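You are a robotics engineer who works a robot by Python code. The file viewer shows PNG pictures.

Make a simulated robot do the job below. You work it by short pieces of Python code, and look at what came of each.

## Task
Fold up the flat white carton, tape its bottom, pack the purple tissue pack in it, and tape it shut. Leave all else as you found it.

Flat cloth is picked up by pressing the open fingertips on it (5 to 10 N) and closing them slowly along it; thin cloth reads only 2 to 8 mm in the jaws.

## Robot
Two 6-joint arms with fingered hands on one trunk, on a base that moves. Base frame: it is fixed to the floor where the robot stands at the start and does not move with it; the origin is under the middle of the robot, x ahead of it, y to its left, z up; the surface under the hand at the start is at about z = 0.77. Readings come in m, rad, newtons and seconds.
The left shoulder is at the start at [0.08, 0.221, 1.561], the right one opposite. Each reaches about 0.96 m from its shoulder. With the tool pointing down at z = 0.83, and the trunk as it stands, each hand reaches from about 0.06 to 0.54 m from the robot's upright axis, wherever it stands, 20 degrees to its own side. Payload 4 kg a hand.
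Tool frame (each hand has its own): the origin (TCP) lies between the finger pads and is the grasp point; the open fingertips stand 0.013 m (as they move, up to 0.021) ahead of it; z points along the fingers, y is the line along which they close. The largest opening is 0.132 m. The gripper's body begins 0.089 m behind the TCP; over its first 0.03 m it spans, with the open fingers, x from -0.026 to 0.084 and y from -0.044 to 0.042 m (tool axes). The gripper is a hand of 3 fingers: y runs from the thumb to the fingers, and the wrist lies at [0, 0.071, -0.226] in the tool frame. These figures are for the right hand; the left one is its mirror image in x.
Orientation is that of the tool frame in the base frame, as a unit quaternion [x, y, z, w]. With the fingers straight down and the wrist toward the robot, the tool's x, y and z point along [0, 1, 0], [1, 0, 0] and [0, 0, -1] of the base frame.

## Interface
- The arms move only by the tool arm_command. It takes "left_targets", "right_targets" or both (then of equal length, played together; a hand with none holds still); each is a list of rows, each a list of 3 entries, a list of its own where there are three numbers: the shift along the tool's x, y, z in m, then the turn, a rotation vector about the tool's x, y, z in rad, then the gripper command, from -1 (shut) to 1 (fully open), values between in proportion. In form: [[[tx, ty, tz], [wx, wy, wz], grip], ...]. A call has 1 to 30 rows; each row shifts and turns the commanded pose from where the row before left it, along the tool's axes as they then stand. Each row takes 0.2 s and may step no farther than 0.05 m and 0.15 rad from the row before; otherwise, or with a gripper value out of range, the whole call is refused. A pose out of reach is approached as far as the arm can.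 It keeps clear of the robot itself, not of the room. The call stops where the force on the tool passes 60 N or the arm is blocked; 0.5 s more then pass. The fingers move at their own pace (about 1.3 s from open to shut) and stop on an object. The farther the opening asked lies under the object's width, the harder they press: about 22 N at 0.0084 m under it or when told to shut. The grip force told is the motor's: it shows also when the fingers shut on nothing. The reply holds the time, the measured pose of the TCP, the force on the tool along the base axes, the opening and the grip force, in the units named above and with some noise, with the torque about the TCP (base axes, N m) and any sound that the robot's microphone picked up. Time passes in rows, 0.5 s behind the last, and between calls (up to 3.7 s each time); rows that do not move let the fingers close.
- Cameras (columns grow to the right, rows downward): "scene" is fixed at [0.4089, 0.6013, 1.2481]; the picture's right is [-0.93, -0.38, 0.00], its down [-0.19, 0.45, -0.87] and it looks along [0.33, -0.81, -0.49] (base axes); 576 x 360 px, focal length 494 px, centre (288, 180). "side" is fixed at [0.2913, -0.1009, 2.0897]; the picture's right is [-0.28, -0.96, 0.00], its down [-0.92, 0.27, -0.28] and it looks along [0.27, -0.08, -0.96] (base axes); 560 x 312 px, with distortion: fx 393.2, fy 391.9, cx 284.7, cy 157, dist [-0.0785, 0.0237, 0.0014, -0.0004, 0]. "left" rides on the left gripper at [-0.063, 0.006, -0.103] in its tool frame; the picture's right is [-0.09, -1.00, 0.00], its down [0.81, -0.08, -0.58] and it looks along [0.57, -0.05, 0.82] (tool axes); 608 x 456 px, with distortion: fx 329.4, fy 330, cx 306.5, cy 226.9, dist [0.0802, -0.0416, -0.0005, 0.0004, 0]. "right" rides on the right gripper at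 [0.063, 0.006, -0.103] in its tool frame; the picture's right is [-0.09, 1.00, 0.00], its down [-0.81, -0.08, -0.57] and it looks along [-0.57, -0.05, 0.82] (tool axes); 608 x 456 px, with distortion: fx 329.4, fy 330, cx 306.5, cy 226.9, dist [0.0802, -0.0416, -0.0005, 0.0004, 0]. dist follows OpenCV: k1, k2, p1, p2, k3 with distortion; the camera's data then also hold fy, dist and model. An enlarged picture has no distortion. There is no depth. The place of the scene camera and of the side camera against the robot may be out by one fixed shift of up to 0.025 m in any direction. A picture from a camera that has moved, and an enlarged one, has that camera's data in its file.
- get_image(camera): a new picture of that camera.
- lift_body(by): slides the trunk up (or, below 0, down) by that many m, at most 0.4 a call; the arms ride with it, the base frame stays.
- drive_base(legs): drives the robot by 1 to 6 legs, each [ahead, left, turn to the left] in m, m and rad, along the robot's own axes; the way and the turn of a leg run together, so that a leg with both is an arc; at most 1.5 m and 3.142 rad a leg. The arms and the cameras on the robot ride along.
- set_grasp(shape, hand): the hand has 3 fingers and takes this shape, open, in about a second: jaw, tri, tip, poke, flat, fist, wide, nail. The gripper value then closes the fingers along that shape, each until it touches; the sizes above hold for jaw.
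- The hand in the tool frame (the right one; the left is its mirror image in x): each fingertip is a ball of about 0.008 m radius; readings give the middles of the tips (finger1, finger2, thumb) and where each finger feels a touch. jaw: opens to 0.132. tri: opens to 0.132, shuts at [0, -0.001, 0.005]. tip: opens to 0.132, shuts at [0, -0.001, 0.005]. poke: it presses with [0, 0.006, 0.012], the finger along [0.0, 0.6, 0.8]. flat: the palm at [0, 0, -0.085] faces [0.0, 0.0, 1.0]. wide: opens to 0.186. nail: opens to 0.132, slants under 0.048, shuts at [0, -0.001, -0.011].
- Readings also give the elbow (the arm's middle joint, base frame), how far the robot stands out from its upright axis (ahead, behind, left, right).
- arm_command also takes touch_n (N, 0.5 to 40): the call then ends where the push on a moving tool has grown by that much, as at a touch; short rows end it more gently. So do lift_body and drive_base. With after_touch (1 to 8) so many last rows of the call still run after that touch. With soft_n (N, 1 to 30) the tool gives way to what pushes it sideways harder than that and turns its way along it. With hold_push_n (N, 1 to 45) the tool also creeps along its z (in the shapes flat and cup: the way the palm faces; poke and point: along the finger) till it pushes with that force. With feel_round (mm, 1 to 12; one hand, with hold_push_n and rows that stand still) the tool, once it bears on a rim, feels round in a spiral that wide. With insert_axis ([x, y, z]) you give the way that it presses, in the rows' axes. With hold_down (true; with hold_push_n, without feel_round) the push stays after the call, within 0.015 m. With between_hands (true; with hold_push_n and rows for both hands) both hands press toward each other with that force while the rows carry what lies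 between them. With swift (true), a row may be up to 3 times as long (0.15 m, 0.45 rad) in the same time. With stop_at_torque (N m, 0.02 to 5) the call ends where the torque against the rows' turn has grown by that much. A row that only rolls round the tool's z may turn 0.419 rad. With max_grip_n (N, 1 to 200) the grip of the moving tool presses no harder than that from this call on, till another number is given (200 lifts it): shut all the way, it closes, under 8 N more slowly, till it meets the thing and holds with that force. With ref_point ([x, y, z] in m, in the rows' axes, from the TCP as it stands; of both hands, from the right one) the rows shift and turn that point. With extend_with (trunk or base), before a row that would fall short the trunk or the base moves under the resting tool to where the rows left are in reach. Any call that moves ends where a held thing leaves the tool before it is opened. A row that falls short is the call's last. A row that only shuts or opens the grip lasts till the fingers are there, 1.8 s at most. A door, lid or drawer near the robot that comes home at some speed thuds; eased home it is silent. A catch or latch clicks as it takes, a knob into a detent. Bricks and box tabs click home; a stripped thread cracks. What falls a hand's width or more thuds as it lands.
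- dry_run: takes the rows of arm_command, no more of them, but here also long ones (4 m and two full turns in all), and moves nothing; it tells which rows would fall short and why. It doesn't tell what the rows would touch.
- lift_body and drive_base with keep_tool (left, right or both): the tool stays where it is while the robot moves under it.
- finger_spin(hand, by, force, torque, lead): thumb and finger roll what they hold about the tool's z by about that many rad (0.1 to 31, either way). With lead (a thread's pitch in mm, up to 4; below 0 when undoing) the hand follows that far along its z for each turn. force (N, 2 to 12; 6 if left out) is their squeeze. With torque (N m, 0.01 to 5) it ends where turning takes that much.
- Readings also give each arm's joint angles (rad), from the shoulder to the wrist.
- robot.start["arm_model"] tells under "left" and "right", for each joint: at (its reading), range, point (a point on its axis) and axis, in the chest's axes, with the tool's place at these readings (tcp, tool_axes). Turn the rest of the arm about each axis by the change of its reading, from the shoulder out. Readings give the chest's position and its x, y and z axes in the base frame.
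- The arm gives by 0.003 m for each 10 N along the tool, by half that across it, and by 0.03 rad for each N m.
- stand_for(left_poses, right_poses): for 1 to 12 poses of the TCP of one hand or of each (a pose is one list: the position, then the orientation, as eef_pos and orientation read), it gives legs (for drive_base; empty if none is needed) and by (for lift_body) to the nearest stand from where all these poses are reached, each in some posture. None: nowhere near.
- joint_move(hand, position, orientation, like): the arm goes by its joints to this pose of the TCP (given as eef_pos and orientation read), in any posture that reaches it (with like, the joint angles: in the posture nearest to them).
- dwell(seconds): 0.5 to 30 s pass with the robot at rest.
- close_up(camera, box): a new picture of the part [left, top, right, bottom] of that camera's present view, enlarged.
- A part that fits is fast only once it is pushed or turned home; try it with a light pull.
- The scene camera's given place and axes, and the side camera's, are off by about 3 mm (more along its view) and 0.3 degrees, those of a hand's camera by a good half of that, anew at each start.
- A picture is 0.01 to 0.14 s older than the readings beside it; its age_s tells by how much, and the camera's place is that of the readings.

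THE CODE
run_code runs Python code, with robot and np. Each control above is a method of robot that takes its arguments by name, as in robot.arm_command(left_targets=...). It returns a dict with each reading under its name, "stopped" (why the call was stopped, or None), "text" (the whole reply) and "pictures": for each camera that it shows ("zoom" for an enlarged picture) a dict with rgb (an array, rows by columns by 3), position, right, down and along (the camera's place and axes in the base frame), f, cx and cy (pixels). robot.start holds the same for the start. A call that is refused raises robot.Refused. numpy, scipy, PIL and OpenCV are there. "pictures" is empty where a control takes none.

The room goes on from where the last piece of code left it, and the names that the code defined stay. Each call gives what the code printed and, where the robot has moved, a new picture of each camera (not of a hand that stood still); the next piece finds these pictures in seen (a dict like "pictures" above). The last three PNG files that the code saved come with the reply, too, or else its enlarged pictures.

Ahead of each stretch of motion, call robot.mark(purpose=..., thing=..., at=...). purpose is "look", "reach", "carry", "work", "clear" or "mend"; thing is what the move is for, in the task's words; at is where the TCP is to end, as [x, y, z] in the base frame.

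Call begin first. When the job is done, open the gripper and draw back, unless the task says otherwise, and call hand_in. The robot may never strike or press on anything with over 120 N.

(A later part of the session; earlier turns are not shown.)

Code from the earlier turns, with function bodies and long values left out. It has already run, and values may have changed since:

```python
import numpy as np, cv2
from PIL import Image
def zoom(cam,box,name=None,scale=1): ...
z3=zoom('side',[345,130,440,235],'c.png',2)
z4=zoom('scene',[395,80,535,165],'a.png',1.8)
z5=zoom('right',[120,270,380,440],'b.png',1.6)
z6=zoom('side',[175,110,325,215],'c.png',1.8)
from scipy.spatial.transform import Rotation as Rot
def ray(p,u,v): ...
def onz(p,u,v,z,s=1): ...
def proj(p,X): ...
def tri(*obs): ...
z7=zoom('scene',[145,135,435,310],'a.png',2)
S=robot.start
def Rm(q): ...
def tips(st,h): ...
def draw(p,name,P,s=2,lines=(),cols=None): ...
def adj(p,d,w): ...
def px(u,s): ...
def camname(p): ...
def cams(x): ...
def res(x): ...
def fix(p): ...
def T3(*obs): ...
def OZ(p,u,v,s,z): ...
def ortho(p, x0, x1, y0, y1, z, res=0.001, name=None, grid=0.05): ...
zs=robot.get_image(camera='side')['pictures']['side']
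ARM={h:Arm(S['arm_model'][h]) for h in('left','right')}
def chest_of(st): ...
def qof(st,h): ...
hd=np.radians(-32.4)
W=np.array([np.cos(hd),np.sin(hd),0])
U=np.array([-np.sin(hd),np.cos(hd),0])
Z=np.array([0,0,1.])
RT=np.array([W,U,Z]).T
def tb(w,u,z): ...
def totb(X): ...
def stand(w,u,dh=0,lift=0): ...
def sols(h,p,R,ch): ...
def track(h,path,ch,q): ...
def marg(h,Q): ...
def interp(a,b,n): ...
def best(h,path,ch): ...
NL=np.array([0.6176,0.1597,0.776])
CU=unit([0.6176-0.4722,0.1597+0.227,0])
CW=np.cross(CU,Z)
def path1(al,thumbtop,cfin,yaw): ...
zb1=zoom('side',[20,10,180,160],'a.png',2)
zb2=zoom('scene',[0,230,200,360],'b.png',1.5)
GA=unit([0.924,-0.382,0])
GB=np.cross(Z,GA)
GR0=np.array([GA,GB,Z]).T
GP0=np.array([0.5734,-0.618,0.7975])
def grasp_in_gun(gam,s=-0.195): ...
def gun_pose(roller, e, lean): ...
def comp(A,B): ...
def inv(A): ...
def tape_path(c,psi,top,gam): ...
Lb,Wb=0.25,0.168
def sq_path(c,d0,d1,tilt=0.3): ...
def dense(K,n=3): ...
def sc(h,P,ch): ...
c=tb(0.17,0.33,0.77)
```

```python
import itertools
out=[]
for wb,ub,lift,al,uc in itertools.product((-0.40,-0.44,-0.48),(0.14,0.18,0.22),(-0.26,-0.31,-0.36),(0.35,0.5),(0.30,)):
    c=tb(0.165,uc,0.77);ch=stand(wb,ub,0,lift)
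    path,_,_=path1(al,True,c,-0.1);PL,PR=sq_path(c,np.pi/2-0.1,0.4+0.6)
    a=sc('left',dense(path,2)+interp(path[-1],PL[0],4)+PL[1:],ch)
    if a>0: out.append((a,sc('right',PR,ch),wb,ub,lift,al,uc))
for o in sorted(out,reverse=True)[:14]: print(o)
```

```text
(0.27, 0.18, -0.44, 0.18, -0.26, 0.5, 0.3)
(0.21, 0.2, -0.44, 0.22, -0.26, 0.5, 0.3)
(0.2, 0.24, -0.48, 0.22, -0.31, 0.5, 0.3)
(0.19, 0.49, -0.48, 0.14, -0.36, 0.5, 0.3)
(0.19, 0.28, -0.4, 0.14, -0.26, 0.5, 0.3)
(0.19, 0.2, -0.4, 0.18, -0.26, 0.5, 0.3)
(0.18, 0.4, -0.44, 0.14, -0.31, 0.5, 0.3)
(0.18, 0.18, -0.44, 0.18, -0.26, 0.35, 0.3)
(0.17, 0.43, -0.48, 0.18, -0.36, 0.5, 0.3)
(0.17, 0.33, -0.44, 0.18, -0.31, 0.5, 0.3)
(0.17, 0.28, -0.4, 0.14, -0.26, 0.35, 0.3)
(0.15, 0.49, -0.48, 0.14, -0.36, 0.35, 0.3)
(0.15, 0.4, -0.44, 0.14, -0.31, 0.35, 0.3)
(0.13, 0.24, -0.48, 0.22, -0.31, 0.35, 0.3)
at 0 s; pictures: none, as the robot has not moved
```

```python
ST=dict(S);CMD={};GRIP={'left':1.0,'right':1.0};LOG=[]
def pose(h,st=None):
    st=st or ST;return np.array(st[h+'_eef_pos'],float),Rm(st[h+'_orientation'])
for h in ARM: CMD[h]=pose(h)
def upd(r,sync=(),show=True):
    ST.update({k:v for k,v in r.items() if k not in('pictures','text')});LOG.append(r['text'])
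    for h in sync: CMD[h]=pose(h)
    if show: rep(r)
    return r
def rep(r=None):
    if r is not None:
        print('t',ST['clock'],'stopped:',r['stopped'])
        for ln in r['text'].split('\n'):
            k=ln.split(':')[0]
            if not(k.startswith('left_') or k.startswith('right_') or k in('clock','stands out','chest position','chest axes','trunk travel left (down, up)','robot x, y, heading')) or 'touch' in k or 'mean' in k: print('   |',ln)
    for h in ARM:
        p,R=pose(h)
        print(' ',h,'tb',totb(p),'err',((p-CMD[h][0])@RT*1000).round(1),'rot',(lg(R@CMD[h][1].T)@RT).round(3),'F',(np.array(ST[h+'_contact_force'])@RT).round(1),'M',(np.array(ST[h+'_moment'])@RT).round(2),'w',ST[h+'_gripper_width'],'g',ST[h+'_finger_force'],'q',qof(ST,h).round(2))
def mkrows(P0,poses,grips):
    rows=[];p,R=P0
    for (p1,R1),g in zip(poses,grips):
        rows.append([[float(x) for x in R.T@(p1-p)],[float(x) for x in lg(R.T@R1)],float(np.clip(g,-1,1))]);p,R=p1,R1
    return rows
def nsteps(a,b,step,rstep): return max(1,int(np.ceil(max(np.linalg.norm(b[0]-a[0])/step,np.linalg.norm(lg(b[1]@a[1].T))/rstep)-1e-9)))
def line(h,K,step=0.04,rstep=0.13,P0=None):
    P=[];a=P0 or CMD[h]
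    for b in K: P+=interp(a,b,nsteps(a,b,step,rstep));a=b
    return P
def resample(P0,K,n):
    # n poses along the key poses, evenly in a mixed measure
    K=[P0]+list(K);d=[max(np.linalg.norm(b[0]-a[0])/0.04,np.linalg.norm(lg(b[1]@a[1].T))/0.13,1e-6) for a,b in zip(K[:-1],K[1:])];s=np.r_[0,np.cumsum(d)];out=[]
    for t in np.arange(1,n+1)/n*s[-1]:
        i=min(np.searchsorted(s,t-1e-9)-1,len(d)-1);i=max(i,0);f=(t-s[i])/d[i];a,b=K[i],K[i+1]
        out.append((a[0]+(b[0]-a[0])*f,rv(lg(b[1]@a[1].T)*f)@a[1]))
    return out
def go(left=None,right=None,gl=None,gr=None,dry=False,show=True,**kw):
    PP={'left':left,'right':right};GG={'left':gl,'right':gr};n=max(len(P) for P in PP.values() if P is not None);args={};fin={}
    for h,P in PP.items():
        if P is None: continue
        P=list(P)+[P[-1] if len(P) else CMD[h]]*(n-len(P));g=GG[h]
        g=[GRIP[h]]*n if g is None else ([g]*n if np.isscalar(g) else list(g)+[g[-1]]*(n-len(g)))
        args[h+'_targets']=mkrows(CMD[h],P,g);fin[h]=(P[-1],g[-1])
    if dry:
        r=robot.dry_run(**args);print(r['text']);return r
    r=robot.arm_command(**args,**kw)
    for h,(P,g) in fin.items(): CMD[h]=P;GRIP[h]=g
    special=any(k in kw for k in('hold_push_n','soft_n'))
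    return upd(r,sync=list(fin) if (r['stopped'] or special) else (),show=show)
def gj(w): return 2*w/0.132-1
def gw(w): return 2*w/0.186-1
def quat(R): return [float(x) for x in Rot.from_matrix(R).as_quat()]
def q7(q): return [float(x) for x in np.insert(q,2,0)]
def jmove(h,P,q): return upd(robot.joint_move(hand=h,position=[float(x) for x in P[0]],orientation=quat(P[1]),like=q7(q)),sync=[h])
def mark(purpose,thing,at): robot.mark(purpose=purpose,thing=thing,at=[float(x) for x in at])
def leg_to(w,u,dh=0):
    x,y,th=ST['robot x, y, heading'];d=Rz(-th)@(tb(w,u,0)-[x,y,0]);t=hd+dh-th
    V=np.eye(2) if abs(t)<1e-4 else np.array([[np.sin(t),-(1-np.cos(t))],[1-np.cos(t),np.sin(t)]])/t
    a=np.linalg.solve(V,d[:2]);return [float(a[0]),float(a[1]),float(t)]
def back(P,d): return P[0]-P[1][:,2]*d,P[1]
def sh(P,v): return P[0]+np.asarray(v,float),P[1]
def check(h,P,ch=None,q=None):
    ch=ch or chest_of(ST);Q=track(h,P,ch,qof(ST,h) if q is None else q)
    if Q is None: print(h,'IK FAIL');return None
    print(h,'margins',marg(h,Q).round(2),'maxstep',np.abs(np.diff(Q,axis=0)).max().round(2) if len(Q)>1 else 0,'end',Q[-1].round(2));return Q
def caps(h,q,ch,op=0.132):
    p,R,Ps,As=ARM[h].fk(q);f=lambda X:ch[0]+ch[1]@X;t=lambda x,y,z:f(p+R@[x*(1 if h=='right' else -1),y,z]);o=op/2+0.008
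    return [(f(Ps[1]),f(Ps[2]),0.06),(f(Ps[2]-As[2]*0.03),f(Ps[2]+As[2]*0.03),0.06),(f(Ps[2]),f(Ps[4]),0.045),(f(Ps[4]-As[4]*0.015),f(Ps[4]+As[4]*0.015),0.047),(f(Ps[4]),t(0,0,-0.14),0.038),(t(0,0,-0.128),t(0,0,-0.128),0.043),(t(0.03,0,-0.125),t(0.07,0.006,-0.113),0.016),
      (t(.012,.025,-.1),t(.012,o,0.005),.01),(t(-.012,.025,-.1),t(-.012,o,0.005),.01),(t(0,-.03,-.1),t(0,-o,0.004),.011)]
def viz(name,C,lines=()):
    s=600;im=np.full((760,1500,3),255,np.uint8)
    views=[lambda T:(int(40+(0.95-T[1])*s*0.85),int(20+(0.7-T[0])*s*0.85)),lambda T:(int(790+(T[0]+0.6)*s*0.55),int(370-(T[2]-0.6)*s*0.55)),lambda T:(int(790+(0.95-T[1])*s*0.55),int(750-(T[2]-0.6)*s*0.55))];ks=[s*.85,s*.55,s*.55]
    def bx(w0,w1,u0,u1,z0,z1): return [[tb(w0,u0,z),tb(w1,u0,z),tb(w1,u1,z),tb(w0,u1,z),tb(w0,u0,z)] for z in(z0,z1)]
    L=bx(0,0.62,-0.295,1.07,0.745,0.77)+bx(0.02,0.4,0.735,1.03,0.77,0.87)+bx(0.35,0.56,0.455,0.71,0.77,0.82)+bx(0.38,0.58,0.18,0.43,0.77,0.83)+[[tb(0.41,0.17,.77),tb(0.41,-0.27,.77),tb(0.52,-0.27,1.0),tb(0.52,0.17,1.0),tb(0.41,0.17,.77)]]
    for V,k in zip(views,ks):
        for l in L: cv2.polylines(im,[np.array([V(totb(X)) for X in l],np.int32)],False,(120,80,40),1)
        for i,cs in enumerate(C):
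            ov=im.copy()
            for a,b,r in cs: cv2.line(ov,V(totb(a)),V(totb(b)),[(0,160,0),(0,0,220),(220,0,0),(200,150,0),(150,0,150),(0,150,150)][i%6],max(1,int(2*r*k)))
            im=cv2.addWeighted(im,0.55,ov,0.45,0)
        for l in lines: cv2.polylines(im,[np.array([V(totb(X)) for X in l],np.int32)],False,(0,0,0),1)
    Image.fromarray(im).save(name)
ch=stand(-0.45,0.17,0,-0.29);c=tb(0.165,0.30,0.77)
path,_,_=path1(0.5,True,c,-0.1);PL,PR=sq_path(c,np.pi/2-0.1,1.0)
preL=back(path[0],0.08);preR=back(PR[0],0.15)
bl=best('left',[preL]+dense(path,2)+interp(path[-1],PL[0],4)+PL[1:],ch)[0];br=[b for b in best('right',[preR]+PR,ch)]
print(bl[0],bl[2][[0,1,19,23,-1]].round(2));print([(b[0],b[2].round(2)) for b in br])
QL=bl[2];QR=[b for b in br if b[2][0][4]>0][0][2]
viz('a.png',[caps('left',QL[1],ch,0.03),caps('left',QL[19],ch,0.01),caps('left',QL[23],ch),caps('left',QL[-1],ch,0.18),caps('right',QR[0],ch),caps('right',QR[-1],ch,0.18)])
print(leg_to(-0.45,0.17))
```

```text
0.1857461368570421 [[ 1.15 -0.43  1.46 -0.91  1.82 -2.07]
 [ 0.7  -0.36  1.42 -0.7   1.52 -2.32]
 [ 0.39  0.68  1.68 -2.45  1.78  0.05]
 [ 0.48  0.52  1.17 -1.82  1.46 -0.05]
 [ 0.27  0.6   1.02 -1.81  1.41 -0.1 ]]
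[(np.float64(0.22314822803788514), array([[ 0.29,  0.18,  1.8 ,  1.12, -1.2 , -2.78],
       [-0.04,  0.14,  1.71,  0.98, -0.87, -2.72],
       [-0.11,  0.04,  1.84,  0.82, -0.76, -2.56],
       [-0.22, -0.03,  1.92,  0.56, -0.64, -2.31],
       [-0.36, -0.04,  1.92,  0.21, -0.56, -1.97],
       [-0.37,  0.05,  1.83,  0.37, -0.57, -2.13]])), (np.float64(-0.07453378903781438), array([[ 0.29,  0.18,  1.8 , -2.02,  1.2 ,  0.36],
       [-0.04,  0.14,  1.71, -2.17,  0.87,  0.42],
       [-0.11,  0.04,  1.84, -2.33,  0.76,  0.58],
       [-0.22, -0.03,  1.92, -2.59,  0.64,  0.84],
       [-0.36, -0.03,  1.92, -2.94,  0.56,  1.18],
       [-0.37,  0.05,  1.83, -2.77,  0.57,  1.01]]))]
[0.06751538656287827, 0.15750228350733975, -0.5654866776461628]
at 0 s; pictures: a.png
```

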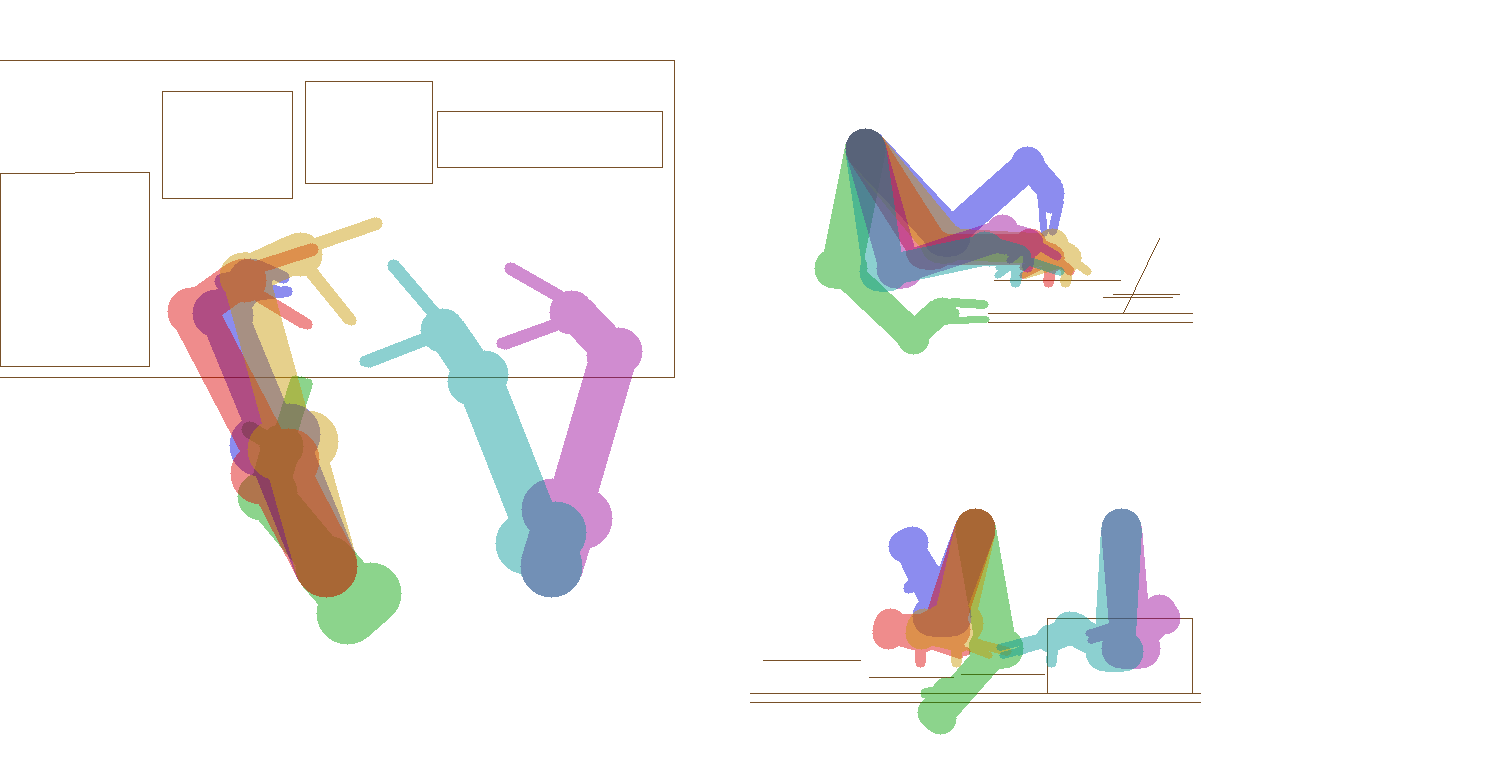

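```python
mark('reach','flat white carton',path[0][0])
r=upd(robot.drive_base(legs=[leg_to(-0.45,0.17)]),sync=('left','right'))
print(ST['robot x, y, heading'],totb([*ST['robot x, y, heading'][:2],0]),ST['stands out'])
QR=[b for b in br if b[2][0][4]<0][0][2]
```

```text
t 2.5 stopped: None
  left tb [0.2037 0.3695 0.9958] err [0. 0. 0.] rot [0. 0. 0.] F [0.1 1.  0. ] M [-0.02  0.01  0.02] w 0.1321 g 0.1 q [-0.03  0.95  0.28  0.02 -1.93  0.03]
  right tb [ 0.1129 -0.111   0.9113] err [0. 0. 0.] rot [0. 0. 0.] F [-0.5 -0.8  0.4] M [-0.01 -0.03  0.02] w 0.1321 g 0.2 q [ 0.1   0.55  0.77 -0.07 -2.01 -0.11]
[0.1106, 0.13, -0.567] [-0.4453  0.169   0.    ] [0.778, 0.29, 0.295, 0.32]
at 3 s; pictures: scene, right, left, side
```

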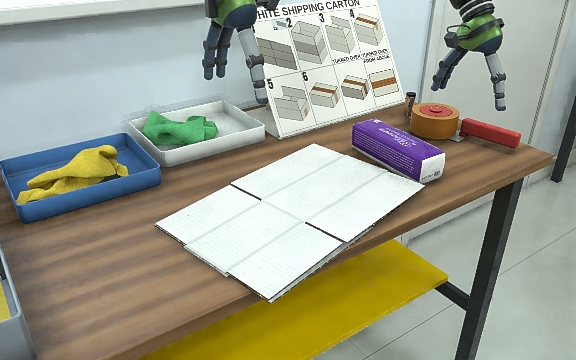

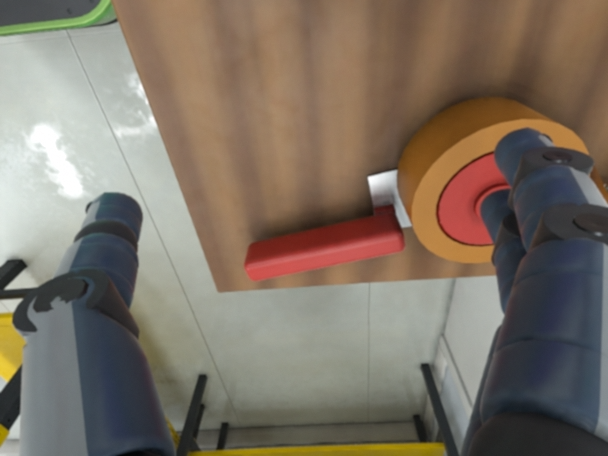

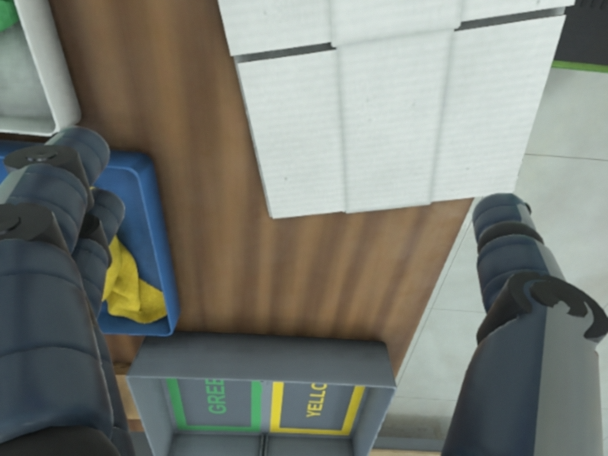

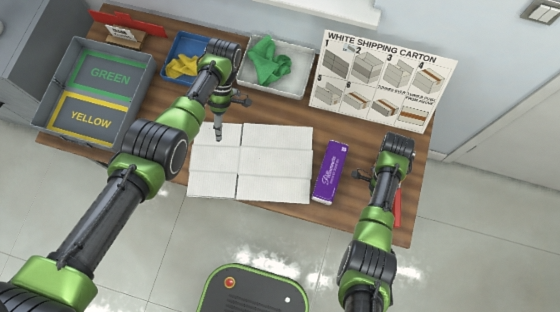

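```python
V1=dict(seen)
h1=zoom('right',[225,130,465,310],'a.png',1.6)
h2=zoom('left',[220,0,580,270],'b.png',1.6)
h3=zoom('side',[290,125,370,215],'c.png',2)
```

```text
at 3 s; pictures: a.png, b.png, c.png
```

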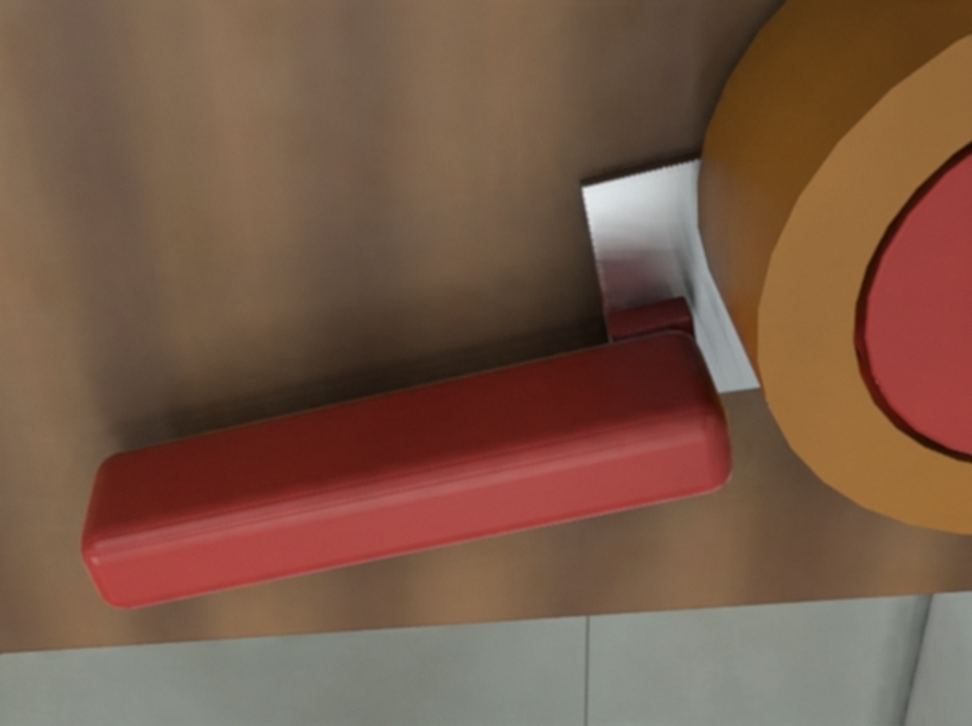

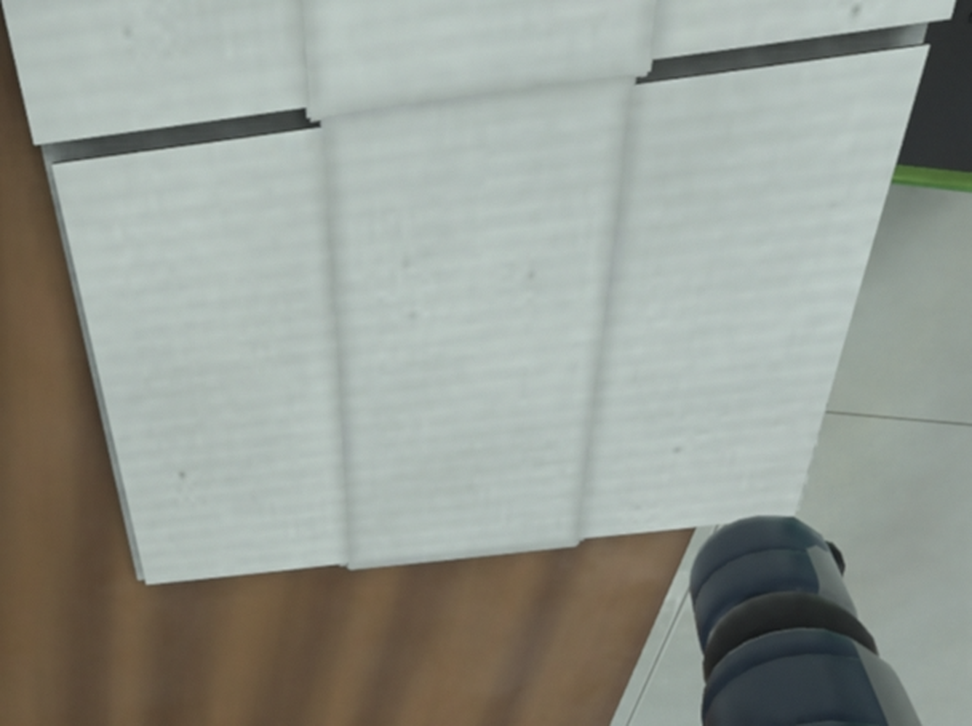

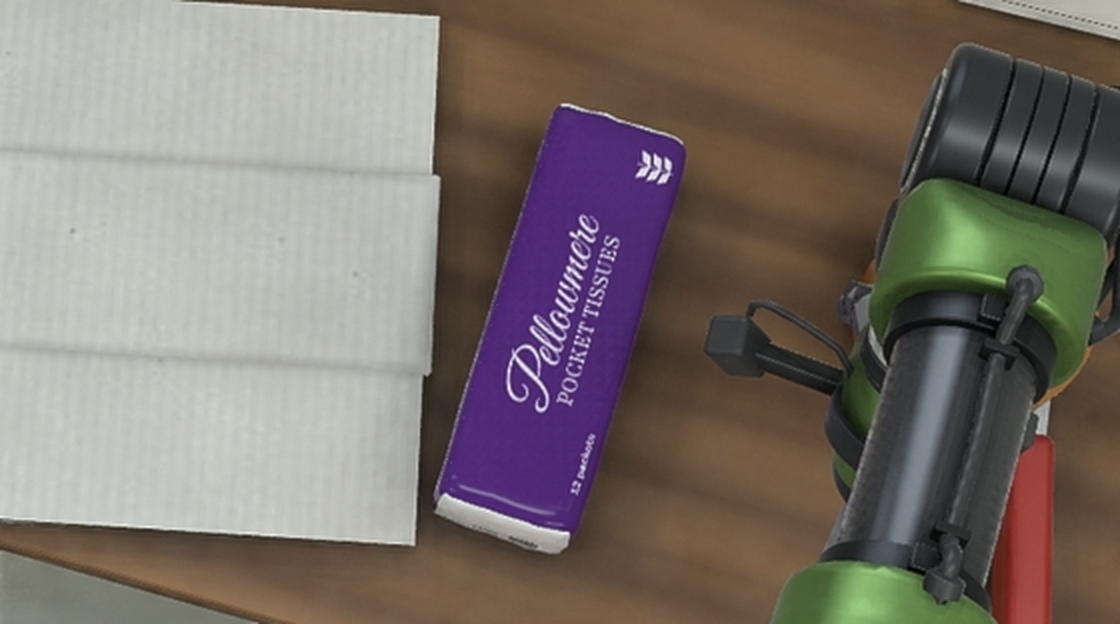

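```python
print('far-left',OZ(h2,147,583,1.6,0.778),T3((h2,147,583,1.6),(z7,42,366,2),(z6,221,63,1.8)))
print('slot near L',OZ(h2,929,45,1.6,0.7838),T3((h2,929,45,1.6),(z7,785,440,2),(z6,423,467,1.8)))
print('wall L near',T3((h2,580,545,1.6),(z7,321,560,2),(z6,180,324,1.8)))
print('edge',totb(OZ(h2,696,528,1.6,0.769)),totb(OZ(h2,612,724,1.6,0.769)))
print('plate',T3((h1,583,186,1.6),(z5,327,191,1.6),(z3,501,376,2),(z4,468,464,1.8)))
for u,v in [(557,106),(686,142),(574,532),(441,492)]: print('pack',totb(OZ(h3,u,v,2,0.825)))
up=Z*0.29
mark('reach','flat white carton',preR[0])
jmove('right',sh(preR,up),QR[0])
mark('reach','flat white carton',path[0][0])
jmove('left',sh(preL,up),QL[0])
```

```text
far-left [0.8693 0.0665 0.778 ] (array([0.8689, 0.0675, 0.777 ]), array([0.0009, 0.0004, 0.0009]))
slot near L [0.5647 0.0057 0.7838] (array([0.5627, 0.0059, 0.7827]), array([0.0012, 0.001 , 0.0004]))
wall L near (array([0.7001, 0.1334, 0.7766]), array([0.0016, 0.001 , 0.0011]))
edge [0.0025 0.4805 0.769 ] [0.0021 0.5906 0.769 ]
plate (array([ 0.4348, -0.4803,  0.7715]), array([0.0011, 0.0019, 0.0005, 0.0014]))
pack [0.272  0.0501 0.825 ]
pack [ 0.2713 -0.0151  0.825 ]
pack [ 0.0694 -0.0088  0.825 ]
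pack [0.0707 0.056  0.825 ]
Traceback (most recent call last):
  File "code18", line 10, in <module>
    jmove('right',sh(preR,up),QR[0])
    ~~~~~^^^^^^^^^^^^^^^^^^^^^^^^^^^
  File "code15", line 54, in jmove
    def jmove(h,P,q): return upd(robot.joint_move(hand=h,position=[float(x) for x in P[0]],orientation=quat(P[1]),like=q7(q)),sync=[h])
                                 ~~~~~~~~~~~~~~~~^^^^^^^^^^^^^^^^^^^^^^^^^^^^^^^^^^^^^^^^^^^^^^^^^^^^^^^^^^^^^^^^^^^^^^^^^^^^
Refused: it found no way there; nothing moved
at 3 s; pictures: scene, side
```

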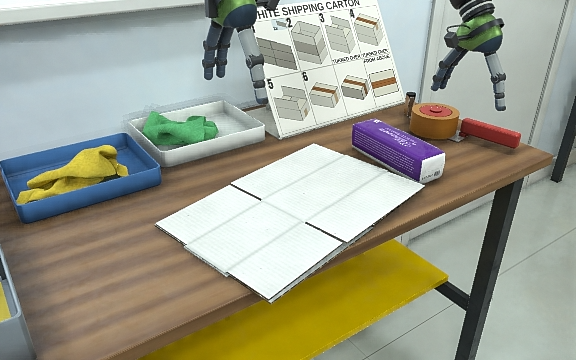

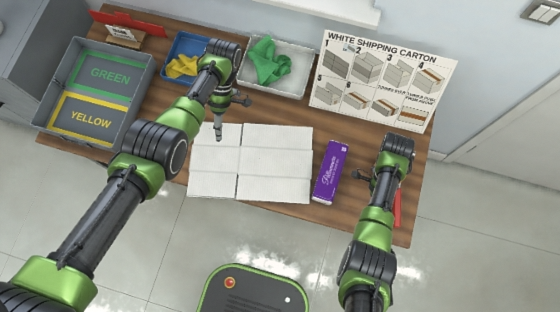

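```python
def fkw(h,q,ch=None):
    ch=ch or chest_of(ST);p,R,_,_=ARM[h].fk(q);return ch[0]+ch[1]@p,ch[1]@R
def jpath(h,qs,goal,n=None,ch=None,start=None,ease=True):
    # poses along a joint path through qs; the ends are blended onto the exact start and goal
    qs=np.array(qs);s=np.r_[0,np.cumsum(np.linalg.norm(np.diff(qs,axis=0),axis=1))];s/=s[-1]
    from scipy.interpolate import CubicSpline
    f=CubicSpline(s,qs,bc_type='natural');ts=np.linspace(0,1,61);P=[fkw(h,f(t),ch) for t in ts];start=start or CMD[h]
    d0=start[0]-P[0][0];d1=goal[0]-P[-1][0];w0=lg(start[1]@P[0][1].T);w1=lg(goal[1]@P[-1][1].T)
    P=[(p+d0*(1-t)+d1*t,rv(w0*(1-t)+w1*t)@R) for (p,R),t in zip(P,ts)]
    if n is None: n=int(np.ceil(sum(max(np.linalg.norm(b[0]-a[0])/0.045,np.linalg.norm(lg(b[1]@a[1].T))/0.135) for a,b in zip(P[:-1],P[1:]))))
    return resample(P[0],P[1:],n)
PRr=jpath('right',[qof(ST,'right'),QR[0]],sh(preR,up));print(len(PRr));print(np.array([totb(p) for p,R in PRr])[::2].round(2))
check('right',PRr)
r=go(right=PRr[:30],dry=True)
PLl=jpath('left',[qof(ST,'left'),QL[0]],sh(preL,up));print(len(PLl));print(np.array([totb(p) for p,R in PLl])[::2].round(2))
check('left',PLl)
r=go(left=PLl[:30],dry=True)
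```

```text
26
[[ 0.12 -0.1   0.91]
 [ 0.15 -0.07  0.92]
 [ 0.16 -0.04  0.94]
 [ 0.18 -0.02  0.97]
 [ 0.19  0.    1.  ]
 [ 0.19  0.02  1.03]
 [ 0.19  0.03  1.07]
 [ 0.18  0.03  1.1 ]
 [ 0.17  0.04  1.13]
 [ 0.17  0.04  1.15]
 [ 0.16  0.04  1.18]
 [ 0.15  0.04  1.2 ]
 [ 0.14  0.03  1.22]]
right margins [1.58 1.33 0.35 1.74 0.05 0.22] maxstep 0.11 end [ 0.29  0.18  1.8   1.12 -1.2  -2.78]
every row is in reach
right fingertips at the last pose, as now bent (base frame): [[0.468, -0.251, 1.223], [0.472, -0.245, 1.246], [0.587, -0.34, 1.235]]
30
[[ 0.22  0.39  0.97]
 [ 0.25  0.45  0.93]
 [ 0.27  0.5   0.91]
 [ 0.28  0.55  0.9 ]
 [ 0.28  0.59  0.9 ]
 [ 0.26  0.62  0.91]
 [ 0.23  0.64  0.92]
 [ 0.2   0.65  0.94]
 [ 0.17  0.65  0.95]
 [ 0.13  0.64  0.96]
 [ 0.09  0.63  0.98]
 [ 0.05  0.6   1.  ]
 [ 0.01  0.57  1.01]
 [-0.03  0.53  1.03]
 [-0.07  0.49  1.05]]
left IK FAIL
every row is in reach
left fingertips at the last pose, as now bent (base frame): [[0.575, 0.194, 0.995], [0.557, 0.178, 0.995], [0.565, 0.187, 1.144]]
at 3 s; pictures: scene, side
```

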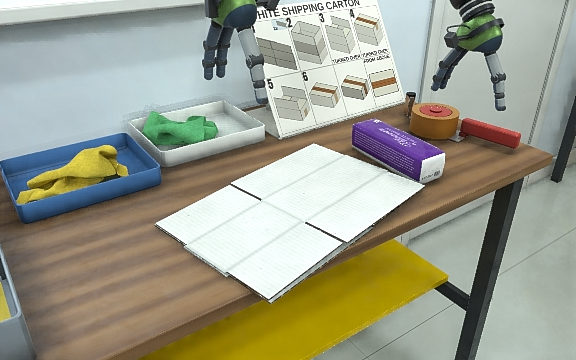

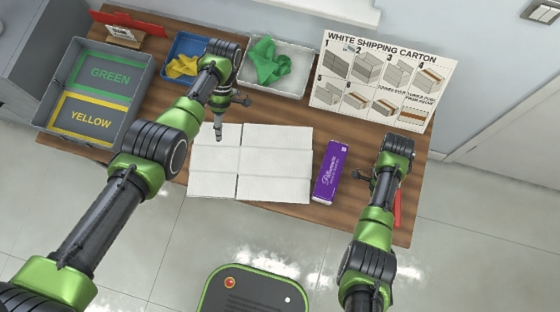

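```python
qa=qof(ST,'left');qb=QL[0];qm=(qa+qb)/2+np.array([-0.2,0.0,0.42,0,0,0])
PLl=jpath('left',[qa,qm,qb],sh(preL,up),n=30);print(np.array([totb(p) for p,R in PLl])[::2].round(2))
print(max(np.linalg.norm(r[1]) for r in mkrows(CMD['left'],PLl,[1]*30)),max(np.linalg.norm(r[0]) for r in mkrows(CMD['left'],PLl,[1]*30)))
Q=track('left',PLl[2:],chest_of(ST),qa+[0,0,0.3,0,0,0]);print(Q[::3].round(2) if Q is not None else None)
test=PLl[1::2]+[sh(P,up) for P in path+interp(path[-1],PL[0],4)]
r=go(left=test,dry=True)
viz('a.png',[caps('left',q,chest_of(ST)) for q in Q[::5]])
```

```text
[[ 0.23  0.38  0.99]
 [ 0.28  0.4   0.98]
 [ 0.33  0.42  0.99]
 [ 0.37  0.45  1.01]
 [ 0.39  0.47  1.04]
 [ 0.39  0.49  1.08]
 [ 0.38  0.52  1.11]
 [ 0.36  0.54  1.14]
 [ 0.32  0.55  1.16]
 [ 0.27  0.57  1.16]
 [ 0.22  0.58  1.15]
 [ 0.16  0.58  1.14]
 [ 0.08  0.57  1.11]
 [ 0.01  0.54  1.09]
 [-0.06  0.49  1.07]]
0.13973592564971707 0.04296154746434803
[[ 0.02  0.9   0.36 -0.06 -1.56 -0.14]
 [ 0.07  0.74  0.64 -0.14 -1.28 -0.32]
 [ 0.13  0.62  0.85 -0.22 -0.97 -0.5 ]
 [ 0.2   0.49  1.03 -0.3  -0.65 -0.68]
 [ 0.28  0.36  1.19 -0.39 -0.31 -0.86]
 [ 0.39  0.23  1.31 -0.37  0.05 -1.17]
 [ 0.53  0.09  1.4  -0.55  0.43 -1.3 ]
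 [ 0.71 -0.07  1.44 -0.66  0.85 -1.53]
 [ 0.93 -0.25  1.46 -0.78  1.34 -1.8 ]
 [ 1.17 -0.43  1.46 -0.91  1.83 -2.06]]
left hand would fall short: row 17, 18, 19, 20, 21, 22, 23, 24, 25, 26, 27, 28 (row 17: the arm would meet the robot's body; short by 0.021 m and 0.087 rad; another posture of the arm reaches the last pose; with extend_with the robot looks for a place from which the rows are in reach)
left fingertips at the last pose, as now bent (base frame): [[0.712, 0.061, 1.181], [0.707, 0.056, 1.204], [0.827, -0.033, 1.193]]
at 3 s; pictures: scene, side, a.png
```

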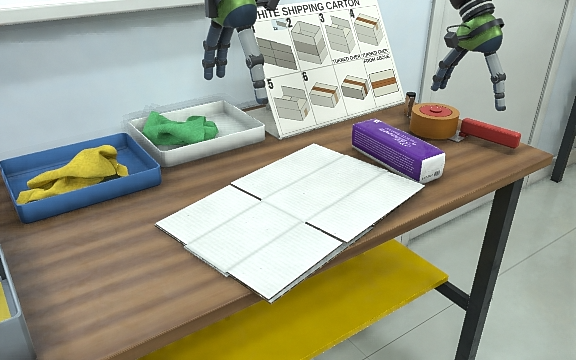

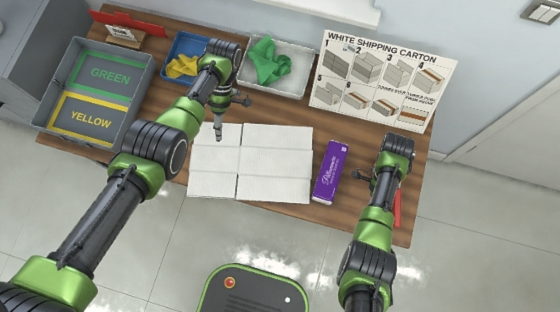

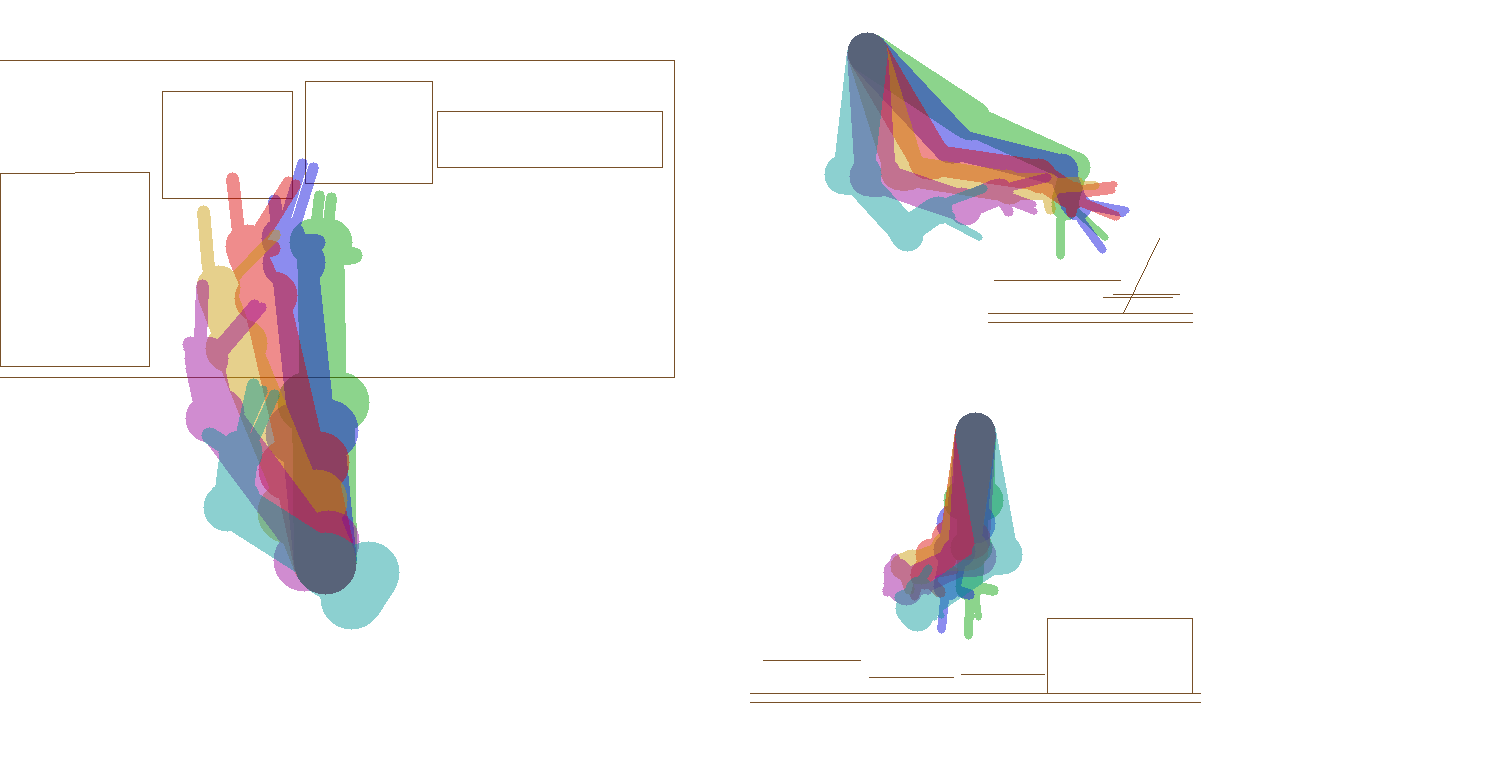

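```python
ch=chest_of(ST);chl=(ch[0]-up,ch[1])
Qs=track('left',[preL]+path,chl,QL[0]);print(Qs.round(2))
for q in Qs[:5]:
    p,R,Ps,As=ARM['left'].fk(q);print('elbow',Ps[2].round(2),'wrist',Ps[4].round(2))
def dr(h,P):
    r=robot.dry_run(**{h+'_targets':mkrows(CMD[h],P,[1]*len(P))});t=r['text'].split('\n')[0];return t
print(dr('left',PLl[1::2]))
print(dr('left',PLl[1::2]+[sh(path[0],up)]))
print(dr('left',PLl[1::2]+[sh(P,up) for P in [path[0]]+interp(path[0],path[2],8)]))
print(dr('left',PLl[:24]+PLl[25::2]+[sh(P,up) for P in path[:3]]))
print(dr('left',PLl[1::2]+[sh(P,up+W*0.05) for P in path]))
print(dr('left',PLl[1::2]+[sh(P,up-U*0.05) for P in path]))
```

```text
[[ 1.17 -0.43  1.46 -0.91  1.83 -2.06]
 [ 0.71 -0.37  1.42 -0.7   1.53 -2.32]
 [ 0.8  -0.47  1.75 -0.89  1.32 -2.  ]
 [ 0.85 -0.49  2.   -1.12  1.17 -1.64]
 [ 0.84 -0.44  2.19 -1.41  1.09 -1.23]
 [ 0.78 -0.3   2.3  -1.73  1.11 -0.81]
 [ 0.71 -0.1   2.33 -1.99  1.24 -0.44]
 [ 0.63  0.12  2.27 -2.16  1.41 -0.18]
 [ 0.55  0.33  2.14 -2.28  1.58 -0.03]
 [ 0.47  0.51  1.94 -2.36  1.7   0.04]
 [ 0.39  0.68  1.7  -2.45  1.78  0.06]]
elbow [ 0.03  0.11 -0.36] wrist [ 0.14  0.36 -0.57]
elbow [-0.    0.16 -0.36] wrist [ 0.21  0.34 -0.56]
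elbow [-0.02  0.12 -0.35] wrist [ 0.2   0.35 -0.49]
elbow [-0.02  0.11 -0.35] wrist [ 0.21  0.37 -0.41]
elbow [-0.01  0.13 -0.36] wrist [ 0.22  0.38 -0.33]
every row is in reach
every row is in reach
left hand would fall short: row 19, 20, 21, 22, 23, 24 (row 19: the arm would meet the robot's body; short by 0.007 m and 0.035 rad; the last pose is in reach with the trunk moved by -0.65 m; with extend_with the robot looks for a place from which the rows are in reach)
left hand would fall short: row 29, 30 (row 29: the arm would meet the robot's body; short by 0.021 m and 0.087 rad; the last pose is in reach with the trunk moved by -0.65 m; with extend_with the robot looks for a place from which the rows are in reach)
every row is in reach
left hand would fall short: row 16, 17, 18, 19, 20, 21, 22, 23, 24, 25 (row 16: the arm would meet the robot's body; short by 0.073 m and 0.0 rad; another posture of the arm reaches the last pose; with extend_with the robot looks for a place from which the rows are in reach)
at 3 s; pictures: scene, side
```

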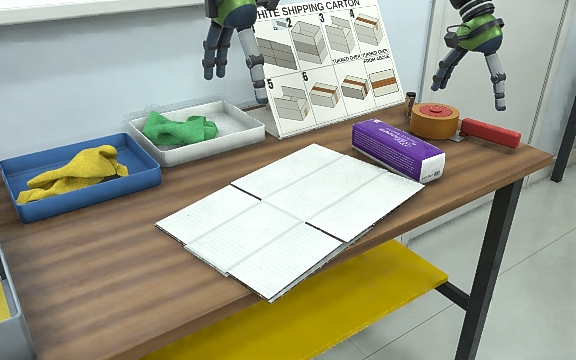

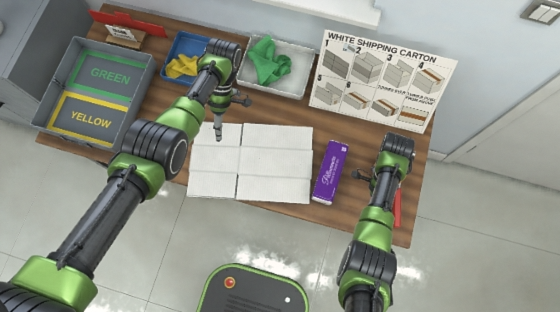

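```python
def path1b(al,loc,cfin,yaw,n=16):
    z=np.cos(al)*CW-np.sin(al)*CU;R0=zy(z,-Z);Rc=np.array([CW,CU,Z]).T
    far0=NL+CW*0.267-CU*0.207;path=[]
    for t in np.linspace(0,1,n):
        s=np.clip((t-0.3)/0.7,0,1);s=s*s*(3-2*s)
        Rn=Rz(s*(hd+yaw-np.arctan2(CW[1],CW[0])))@Rc@rv([0,t*np.pi/2,0])
        far=far0+(cfin-far0)*s
        path.append((far+Rn@(np.array(loc)+[-0.267,0.207,0]),Rn@Rc.T@R0))
    return path
c=tb(0.17,0.30,0.773)
pth=path1b(0.45,[0.010,-0.026,-0.002],c,-0.1,n=11)
preL=back(pth[0],0.065)
Qs=track('left',[preL]+pth+interp(pth[-1],PL[0],3),chl,QL[0]);print(Qs.round(2),marg('left',Qs))
qb=Qs[0];qm=(qa+qb)/2+np.array([-0.15,-0.05,0.40,0,0,0])
PLl=jpath('left',[qa,qm,qb],sh(preL,up),n=30)
print(max(np.linalg.norm(r[1]) for r in mkrows(CMD['left'],PLl,[1]*30)),np.array([totb(p) for p,R in PLl]).min(0),np.array([totb(p) for p,R in PLl]).max(0))
print(dr('left',PLl[1::2]+[sh(P,up) for P in pth+interp(pth[-1],PL[0],3)]))
PRr=jpath('right',[qof(ST,'right'),QR[0]],sh(preR,up),n=30)
r=go(left=PLl,right=PRr,dry=True)
```

```text
[[ 1.08 -0.45  1.46 -0.86  1.75 -2.15]
 [ 0.7  -0.39  1.43 -0.67  1.51 -2.37]
 [ 0.71 -0.5   1.74 -0.79  1.24 -2.16]
 [ 0.7  -0.56  1.99 -0.97  1.   -1.89]
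 [ 0.65 -0.54  2.19 -1.28  0.8  -1.51]
 [ 0.63 -0.44  2.33 -1.73  0.79 -0.97]
 [ 0.63 -0.26  2.39 -2.06  0.98 -0.53]
 [ 0.61 -0.03  2.37 -2.22  1.23 -0.26]
 [ 0.58  0.19  2.27 -2.29  1.46 -0.11]
 [ 0.52  0.38  2.12 -2.34  1.62 -0.02]
 [ 0.45  0.55  1.93 -2.4   1.74  0.02]
 [ 0.38  0.7   1.7  -2.49  1.8   0.04]
 [ 0.44  0.61  1.59 -2.27  1.67  0.08]
 [ 0.47  0.54  1.43 -2.05  1.55  0.05]
 [ 0.49  0.51  1.19 -1.82  1.47 -0.04]] [0.7865 0.5967 0.1748 0.3735 0.2103 0.6308]
0.13561201228694997 [-0.0811  0.3797  0.9661] [0.3602 0.5721 1.1036]
left hand would fall short: row 16, 17, 18, 19, 20, 21, 22, 23, 24, 25, 26, 27, 28, 29 (row 16: the arm would meet the robot's body; short by 0.039 m and 0.0 rad; another posture of the arm reaches the last pose; with extend_with the robot looks for a place from which the rows are in reach)
every row is in reach
left fingertips at the last pose, as now bent (base frame): [[0.581, 0.186, 0.994], [0.564, 0.169, 0.994], [0.571, 0.178, 1.143]]
right fingertips at the last pose, as now bent (base frame): [[0.468, -0.251, 1.223], [0.472, -0.246, 1.246], [0.587, -0.341, 1.235]]
at 3 s; pictures: scene, side
```

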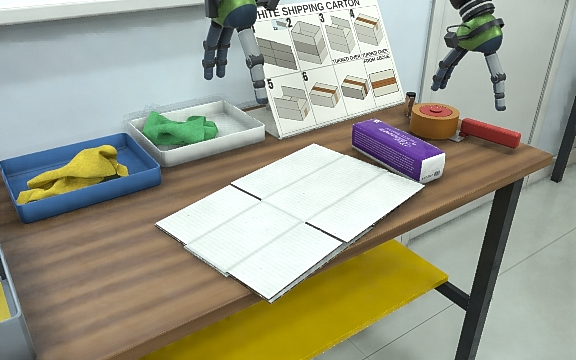

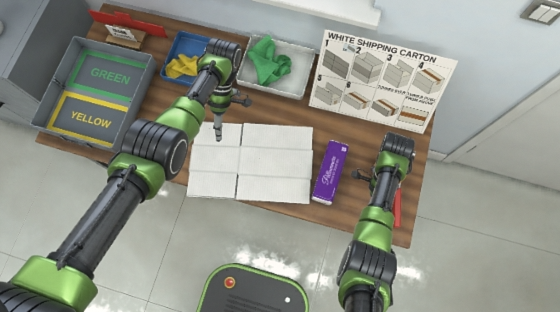

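```python
for lift,dw,al in[(-0.25,0,0.45),(-0.25,0,0.6),(-0.29,0.03,0.45),(-0.29,0.05,0.45),(-0.27,0.04,0.5),(-0.29,0.07,0.45)]:
    off=-Z*lift+W*dw
    pth=path1b(al,[0.010,-0.026,-0.002],c,-0.1,n=11);pre=back(pth[0],0.05)
    Qs=track('left',[sh(P,off) for P in [pre]+pth+interp(pth[-1],PL[0],3)],ch,QL[0])
    if Qs is None: print(lift,dw,al,'no ik');continue
    E=np.array([ARM['left'].fk(q)[2][2] for q in Qs])
    Pl=jpath('left',[qa,qm,Qs[0]],sh(pre,off),n=15)
    print(lift,dw,al,marg('left',Qs).round(2),'\n  ex',E[:7,0].round(3),'ey',E[:7,1].round(3),'\n  ',dr('left',Pl+[sh(P,off) for P in pth+interp(pth[-1],PL[0],3)])[:170])
```

```text
-0.25 0 0.45 [0.89 0.62 0.26 0.36 0.24 0.55] 
  ex [ 0.021  0.015 -0.022 -0.043 -0.049 -0.031  0.014] ey [0.14  0.17  0.136 0.122 0.126 0.144 0.177] 
   left hand would fall short: row 17, 18, 19, 20, 21, 22, 23, 24, 25, 26, 27, 28, 29 (row 17: the arm would meet the robot's body; short by 0.006 m and 0.017 rad; another p
-0.25 0 0.6 [0.83 0.7  0.35 0.5  0.13 0.71] 
  ex [ 0.043  0.038  0.004 -0.014 -0.02  -0.004  0.035] ey [0.165 0.183 0.147 0.13  0.132 0.152 0.187] 
   left hand would fall short: row 18, 19, 20, 21, 22, 23 (row 18: the arm would meet the robot's body; short by 0.014 m and 0.052 rad; another posture of the arm reaches th
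-0.29 0.03 0.45 [1.04 0.66 0.24 0.35 0.27 0.57] 
  ex [ 0.     0.004 -0.029 -0.043 -0.039 -0.008  0.049] ey [0.139 0.172 0.148 0.14  0.148 0.169 0.204] 
   left hand would fall short: row 17, 18, 19, 20, 21, 22, 23, 24, 25, 26, 27 (row 17: the arm would meet the robot's body; short by 0.005 m and 0.017 rad; another posture o
-0.29 0.05 0.45 [1.12 0.7  0.28 0.34 0.31 0.54] 
  ex [ 0.003  0.014 -0.02  -0.034 -0.027  0.006  0.063] ey [0.154 0.184 0.162 0.155 0.162 0.182 0.214] 
   left hand would fall short: row 18, 19, 20, 21 (row 18: the arm would meet the robot's body; short by 0.021 m and 0.07 rad; another posture of the arm reaches the last po
-0.27 0.04 0.5 [1.05 0.72 0.32 0.39 0.33 0.58] 
  ex [ 0.02   0.027 -0.009 -0.026 -0.024  0.003  0.053] ey [0.161 0.187 0.161 0.151 0.156 0.175 0.207] 
   every row is in reach
-0.29 0.07 0.45 [1.19 0.75 0.32 0.33 0.35 0.51] 
  ex [ 0.008  0.026 -0.009 -0.023 -0.014  0.021  0.079] ey [0.167 0.194 0.174 0.168 0.175 0.193 0.223] 
   every row is in reach
at 3 s; pictures: scene, side
```

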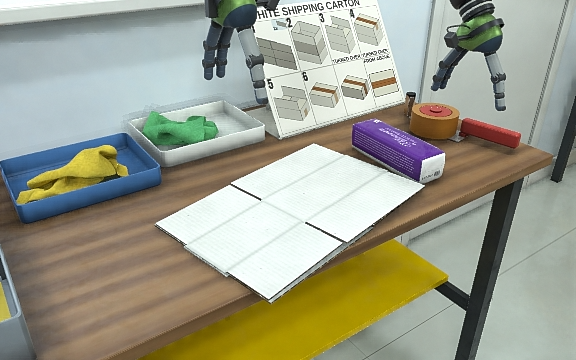

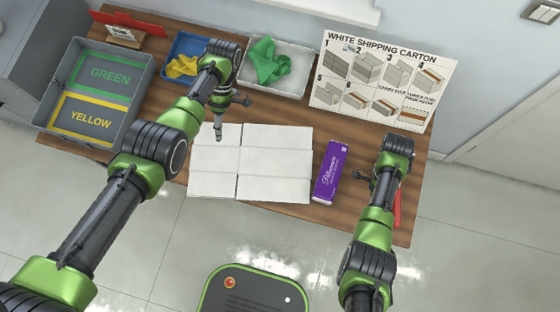

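```python
def path1c(al,loc,cfin,yaw,n=16,fw=0.04):
    z=np.cos(al)*CW-np.sin(al)*CU;R0=zy(z,-Z);Rc=np.array([CW,CU,Z]).T
    far0=NL+CW*0.267-CU*0.207;path=[]
    for t in np.linspace(0,1,n):
        s=np.clip((t-0.35)/0.65,0,1);s=s*s*(3-2*s);k=np.sin(min(1,t/0.3)*np.pi/2)
        Rn=Rz(s*(hd+yaw-np.arctan2(CW[1],CW[0])))@Rc@rv([0,t*np.pi/2,0])
        f=far0+W*fw*k;far=f+(cfin-f)*s
        path.append((far+Rn@(np.array(loc)+[-0.267,0.207,0]),Rn@Rc.T@R0))
    return path
lift=-0.255;off=-Z*lift
pth=path1c(0.55,[0.010,-0.026,-0.002],c,-0.1,n=11);pre=back(pth[0],0.055)
Qs=track('left',[sh(P,off) for P in [pre]+pth+interp(pth[-1],PL[0],3)],ch,QL[0]);print(marg('left',Qs))
qm=(qa+Qs[0])/2+np.array([-0.15,-0.05,0.42,0,0,0])
Pl=jpath('left',[qa,qm,Qs[0]],sh(pre,off),n=15)
t=dr('left',Pl+[sh(P,off) for P in pth+interp(pth[-1],PL[0],3)]);print(t)
bR=[b for b in best('right',[sh(P,off) for P in [preR]+PR],ch) if b[2][0][4]<0][0];print(bR[0],bR[2].round(2))
PLl=jpath('left',[qa,qm,Qs[0]],sh(pre,off),n=30);PRr=jpath('right',[qof(ST,'right'),bR[2][0]],sh(preR,off),n=30)
print(np.array([totb(p) for p,R in PLl]).min(0),np.array([totb(p) for p,R in PLl]).max(0),max(np.linalg.norm(r[1]) for r in mkrows(CMD['left'],PLl,[1]*30)))
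print(dr('right',PRr[1::2]+[sh(P,off) for P in PR]))
```

```text
[0.8108 0.7406 0.3666 0.4567 0.1547 0.6731]
every row is in reach
0.1255807550783823 [[ 0.29  0.15  1.73  1.16 -1.16 -2.88]
 [-0.05  0.13  1.63  1.05 -0.82 -2.83]
 [-0.11  0.02  1.76  0.9  -0.69 -2.68]
 [-0.22 -0.05  1.84  0.64 -0.55 -2.41]
 [-0.36 -0.05  1.84  0.25 -0.46 -2.02]
 [-0.38  0.03  1.75  0.44 -0.48 -2.21]]
[-0.0698  0.3795  0.9698] [0.3741 0.5691 1.1032] 0.1370291402499355
every row is in reach
at 3 s; pictures: scene, side
```

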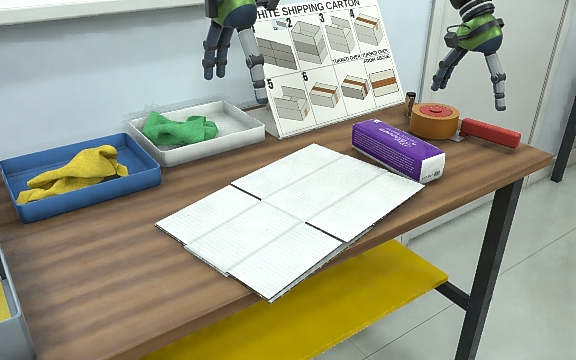

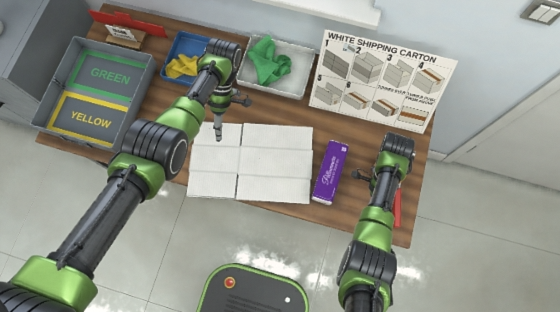

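```python
mark('reach','flat white carton',pth[0][0])
r=go(left=PLl,right=PRr,gl=gj(0.04))
print(ST['chest position'],ST['left_fingertips'])
```

```text
t 9.9 stopped: None
   | left joints allow a turn about the tool's z of: [0.175, -0.873]
   | right joints allow a turn about the tool's z of: [1.571, 0.0]
  left tb [-0.0746  0.4595  1.0319] err [-4.8 -1.5  2.9] rot [-0.002 -0.002 -0.002] F [-1.1  0.  -0.5] M [-0.    0.02 -0.03] w 0.0395 g 0.1 q [ 1.08 -0.33  1.27 -0.91  1.87 -2.15]
  right tb [0.1341 0.0307 1.2006] err [-3.8  0.5  1.4] rot [ 0.003 -0.     0.007] F [0.5 0.5 0.1] M [-0.03 -0.02  0.01] w 0.1321 g 0.0 q [ 0.29  0.15  1.74  1.16 -1.17 -2.87]
[0.1086, 0.1287, 1.5608] [[-0.0121, 0.0282, 0.0048], [0.0117, 0.029, 0.0046], [-0.0001, -0.03, 0.0035]]
at 10 s; pictures: scene, right, left, side
```

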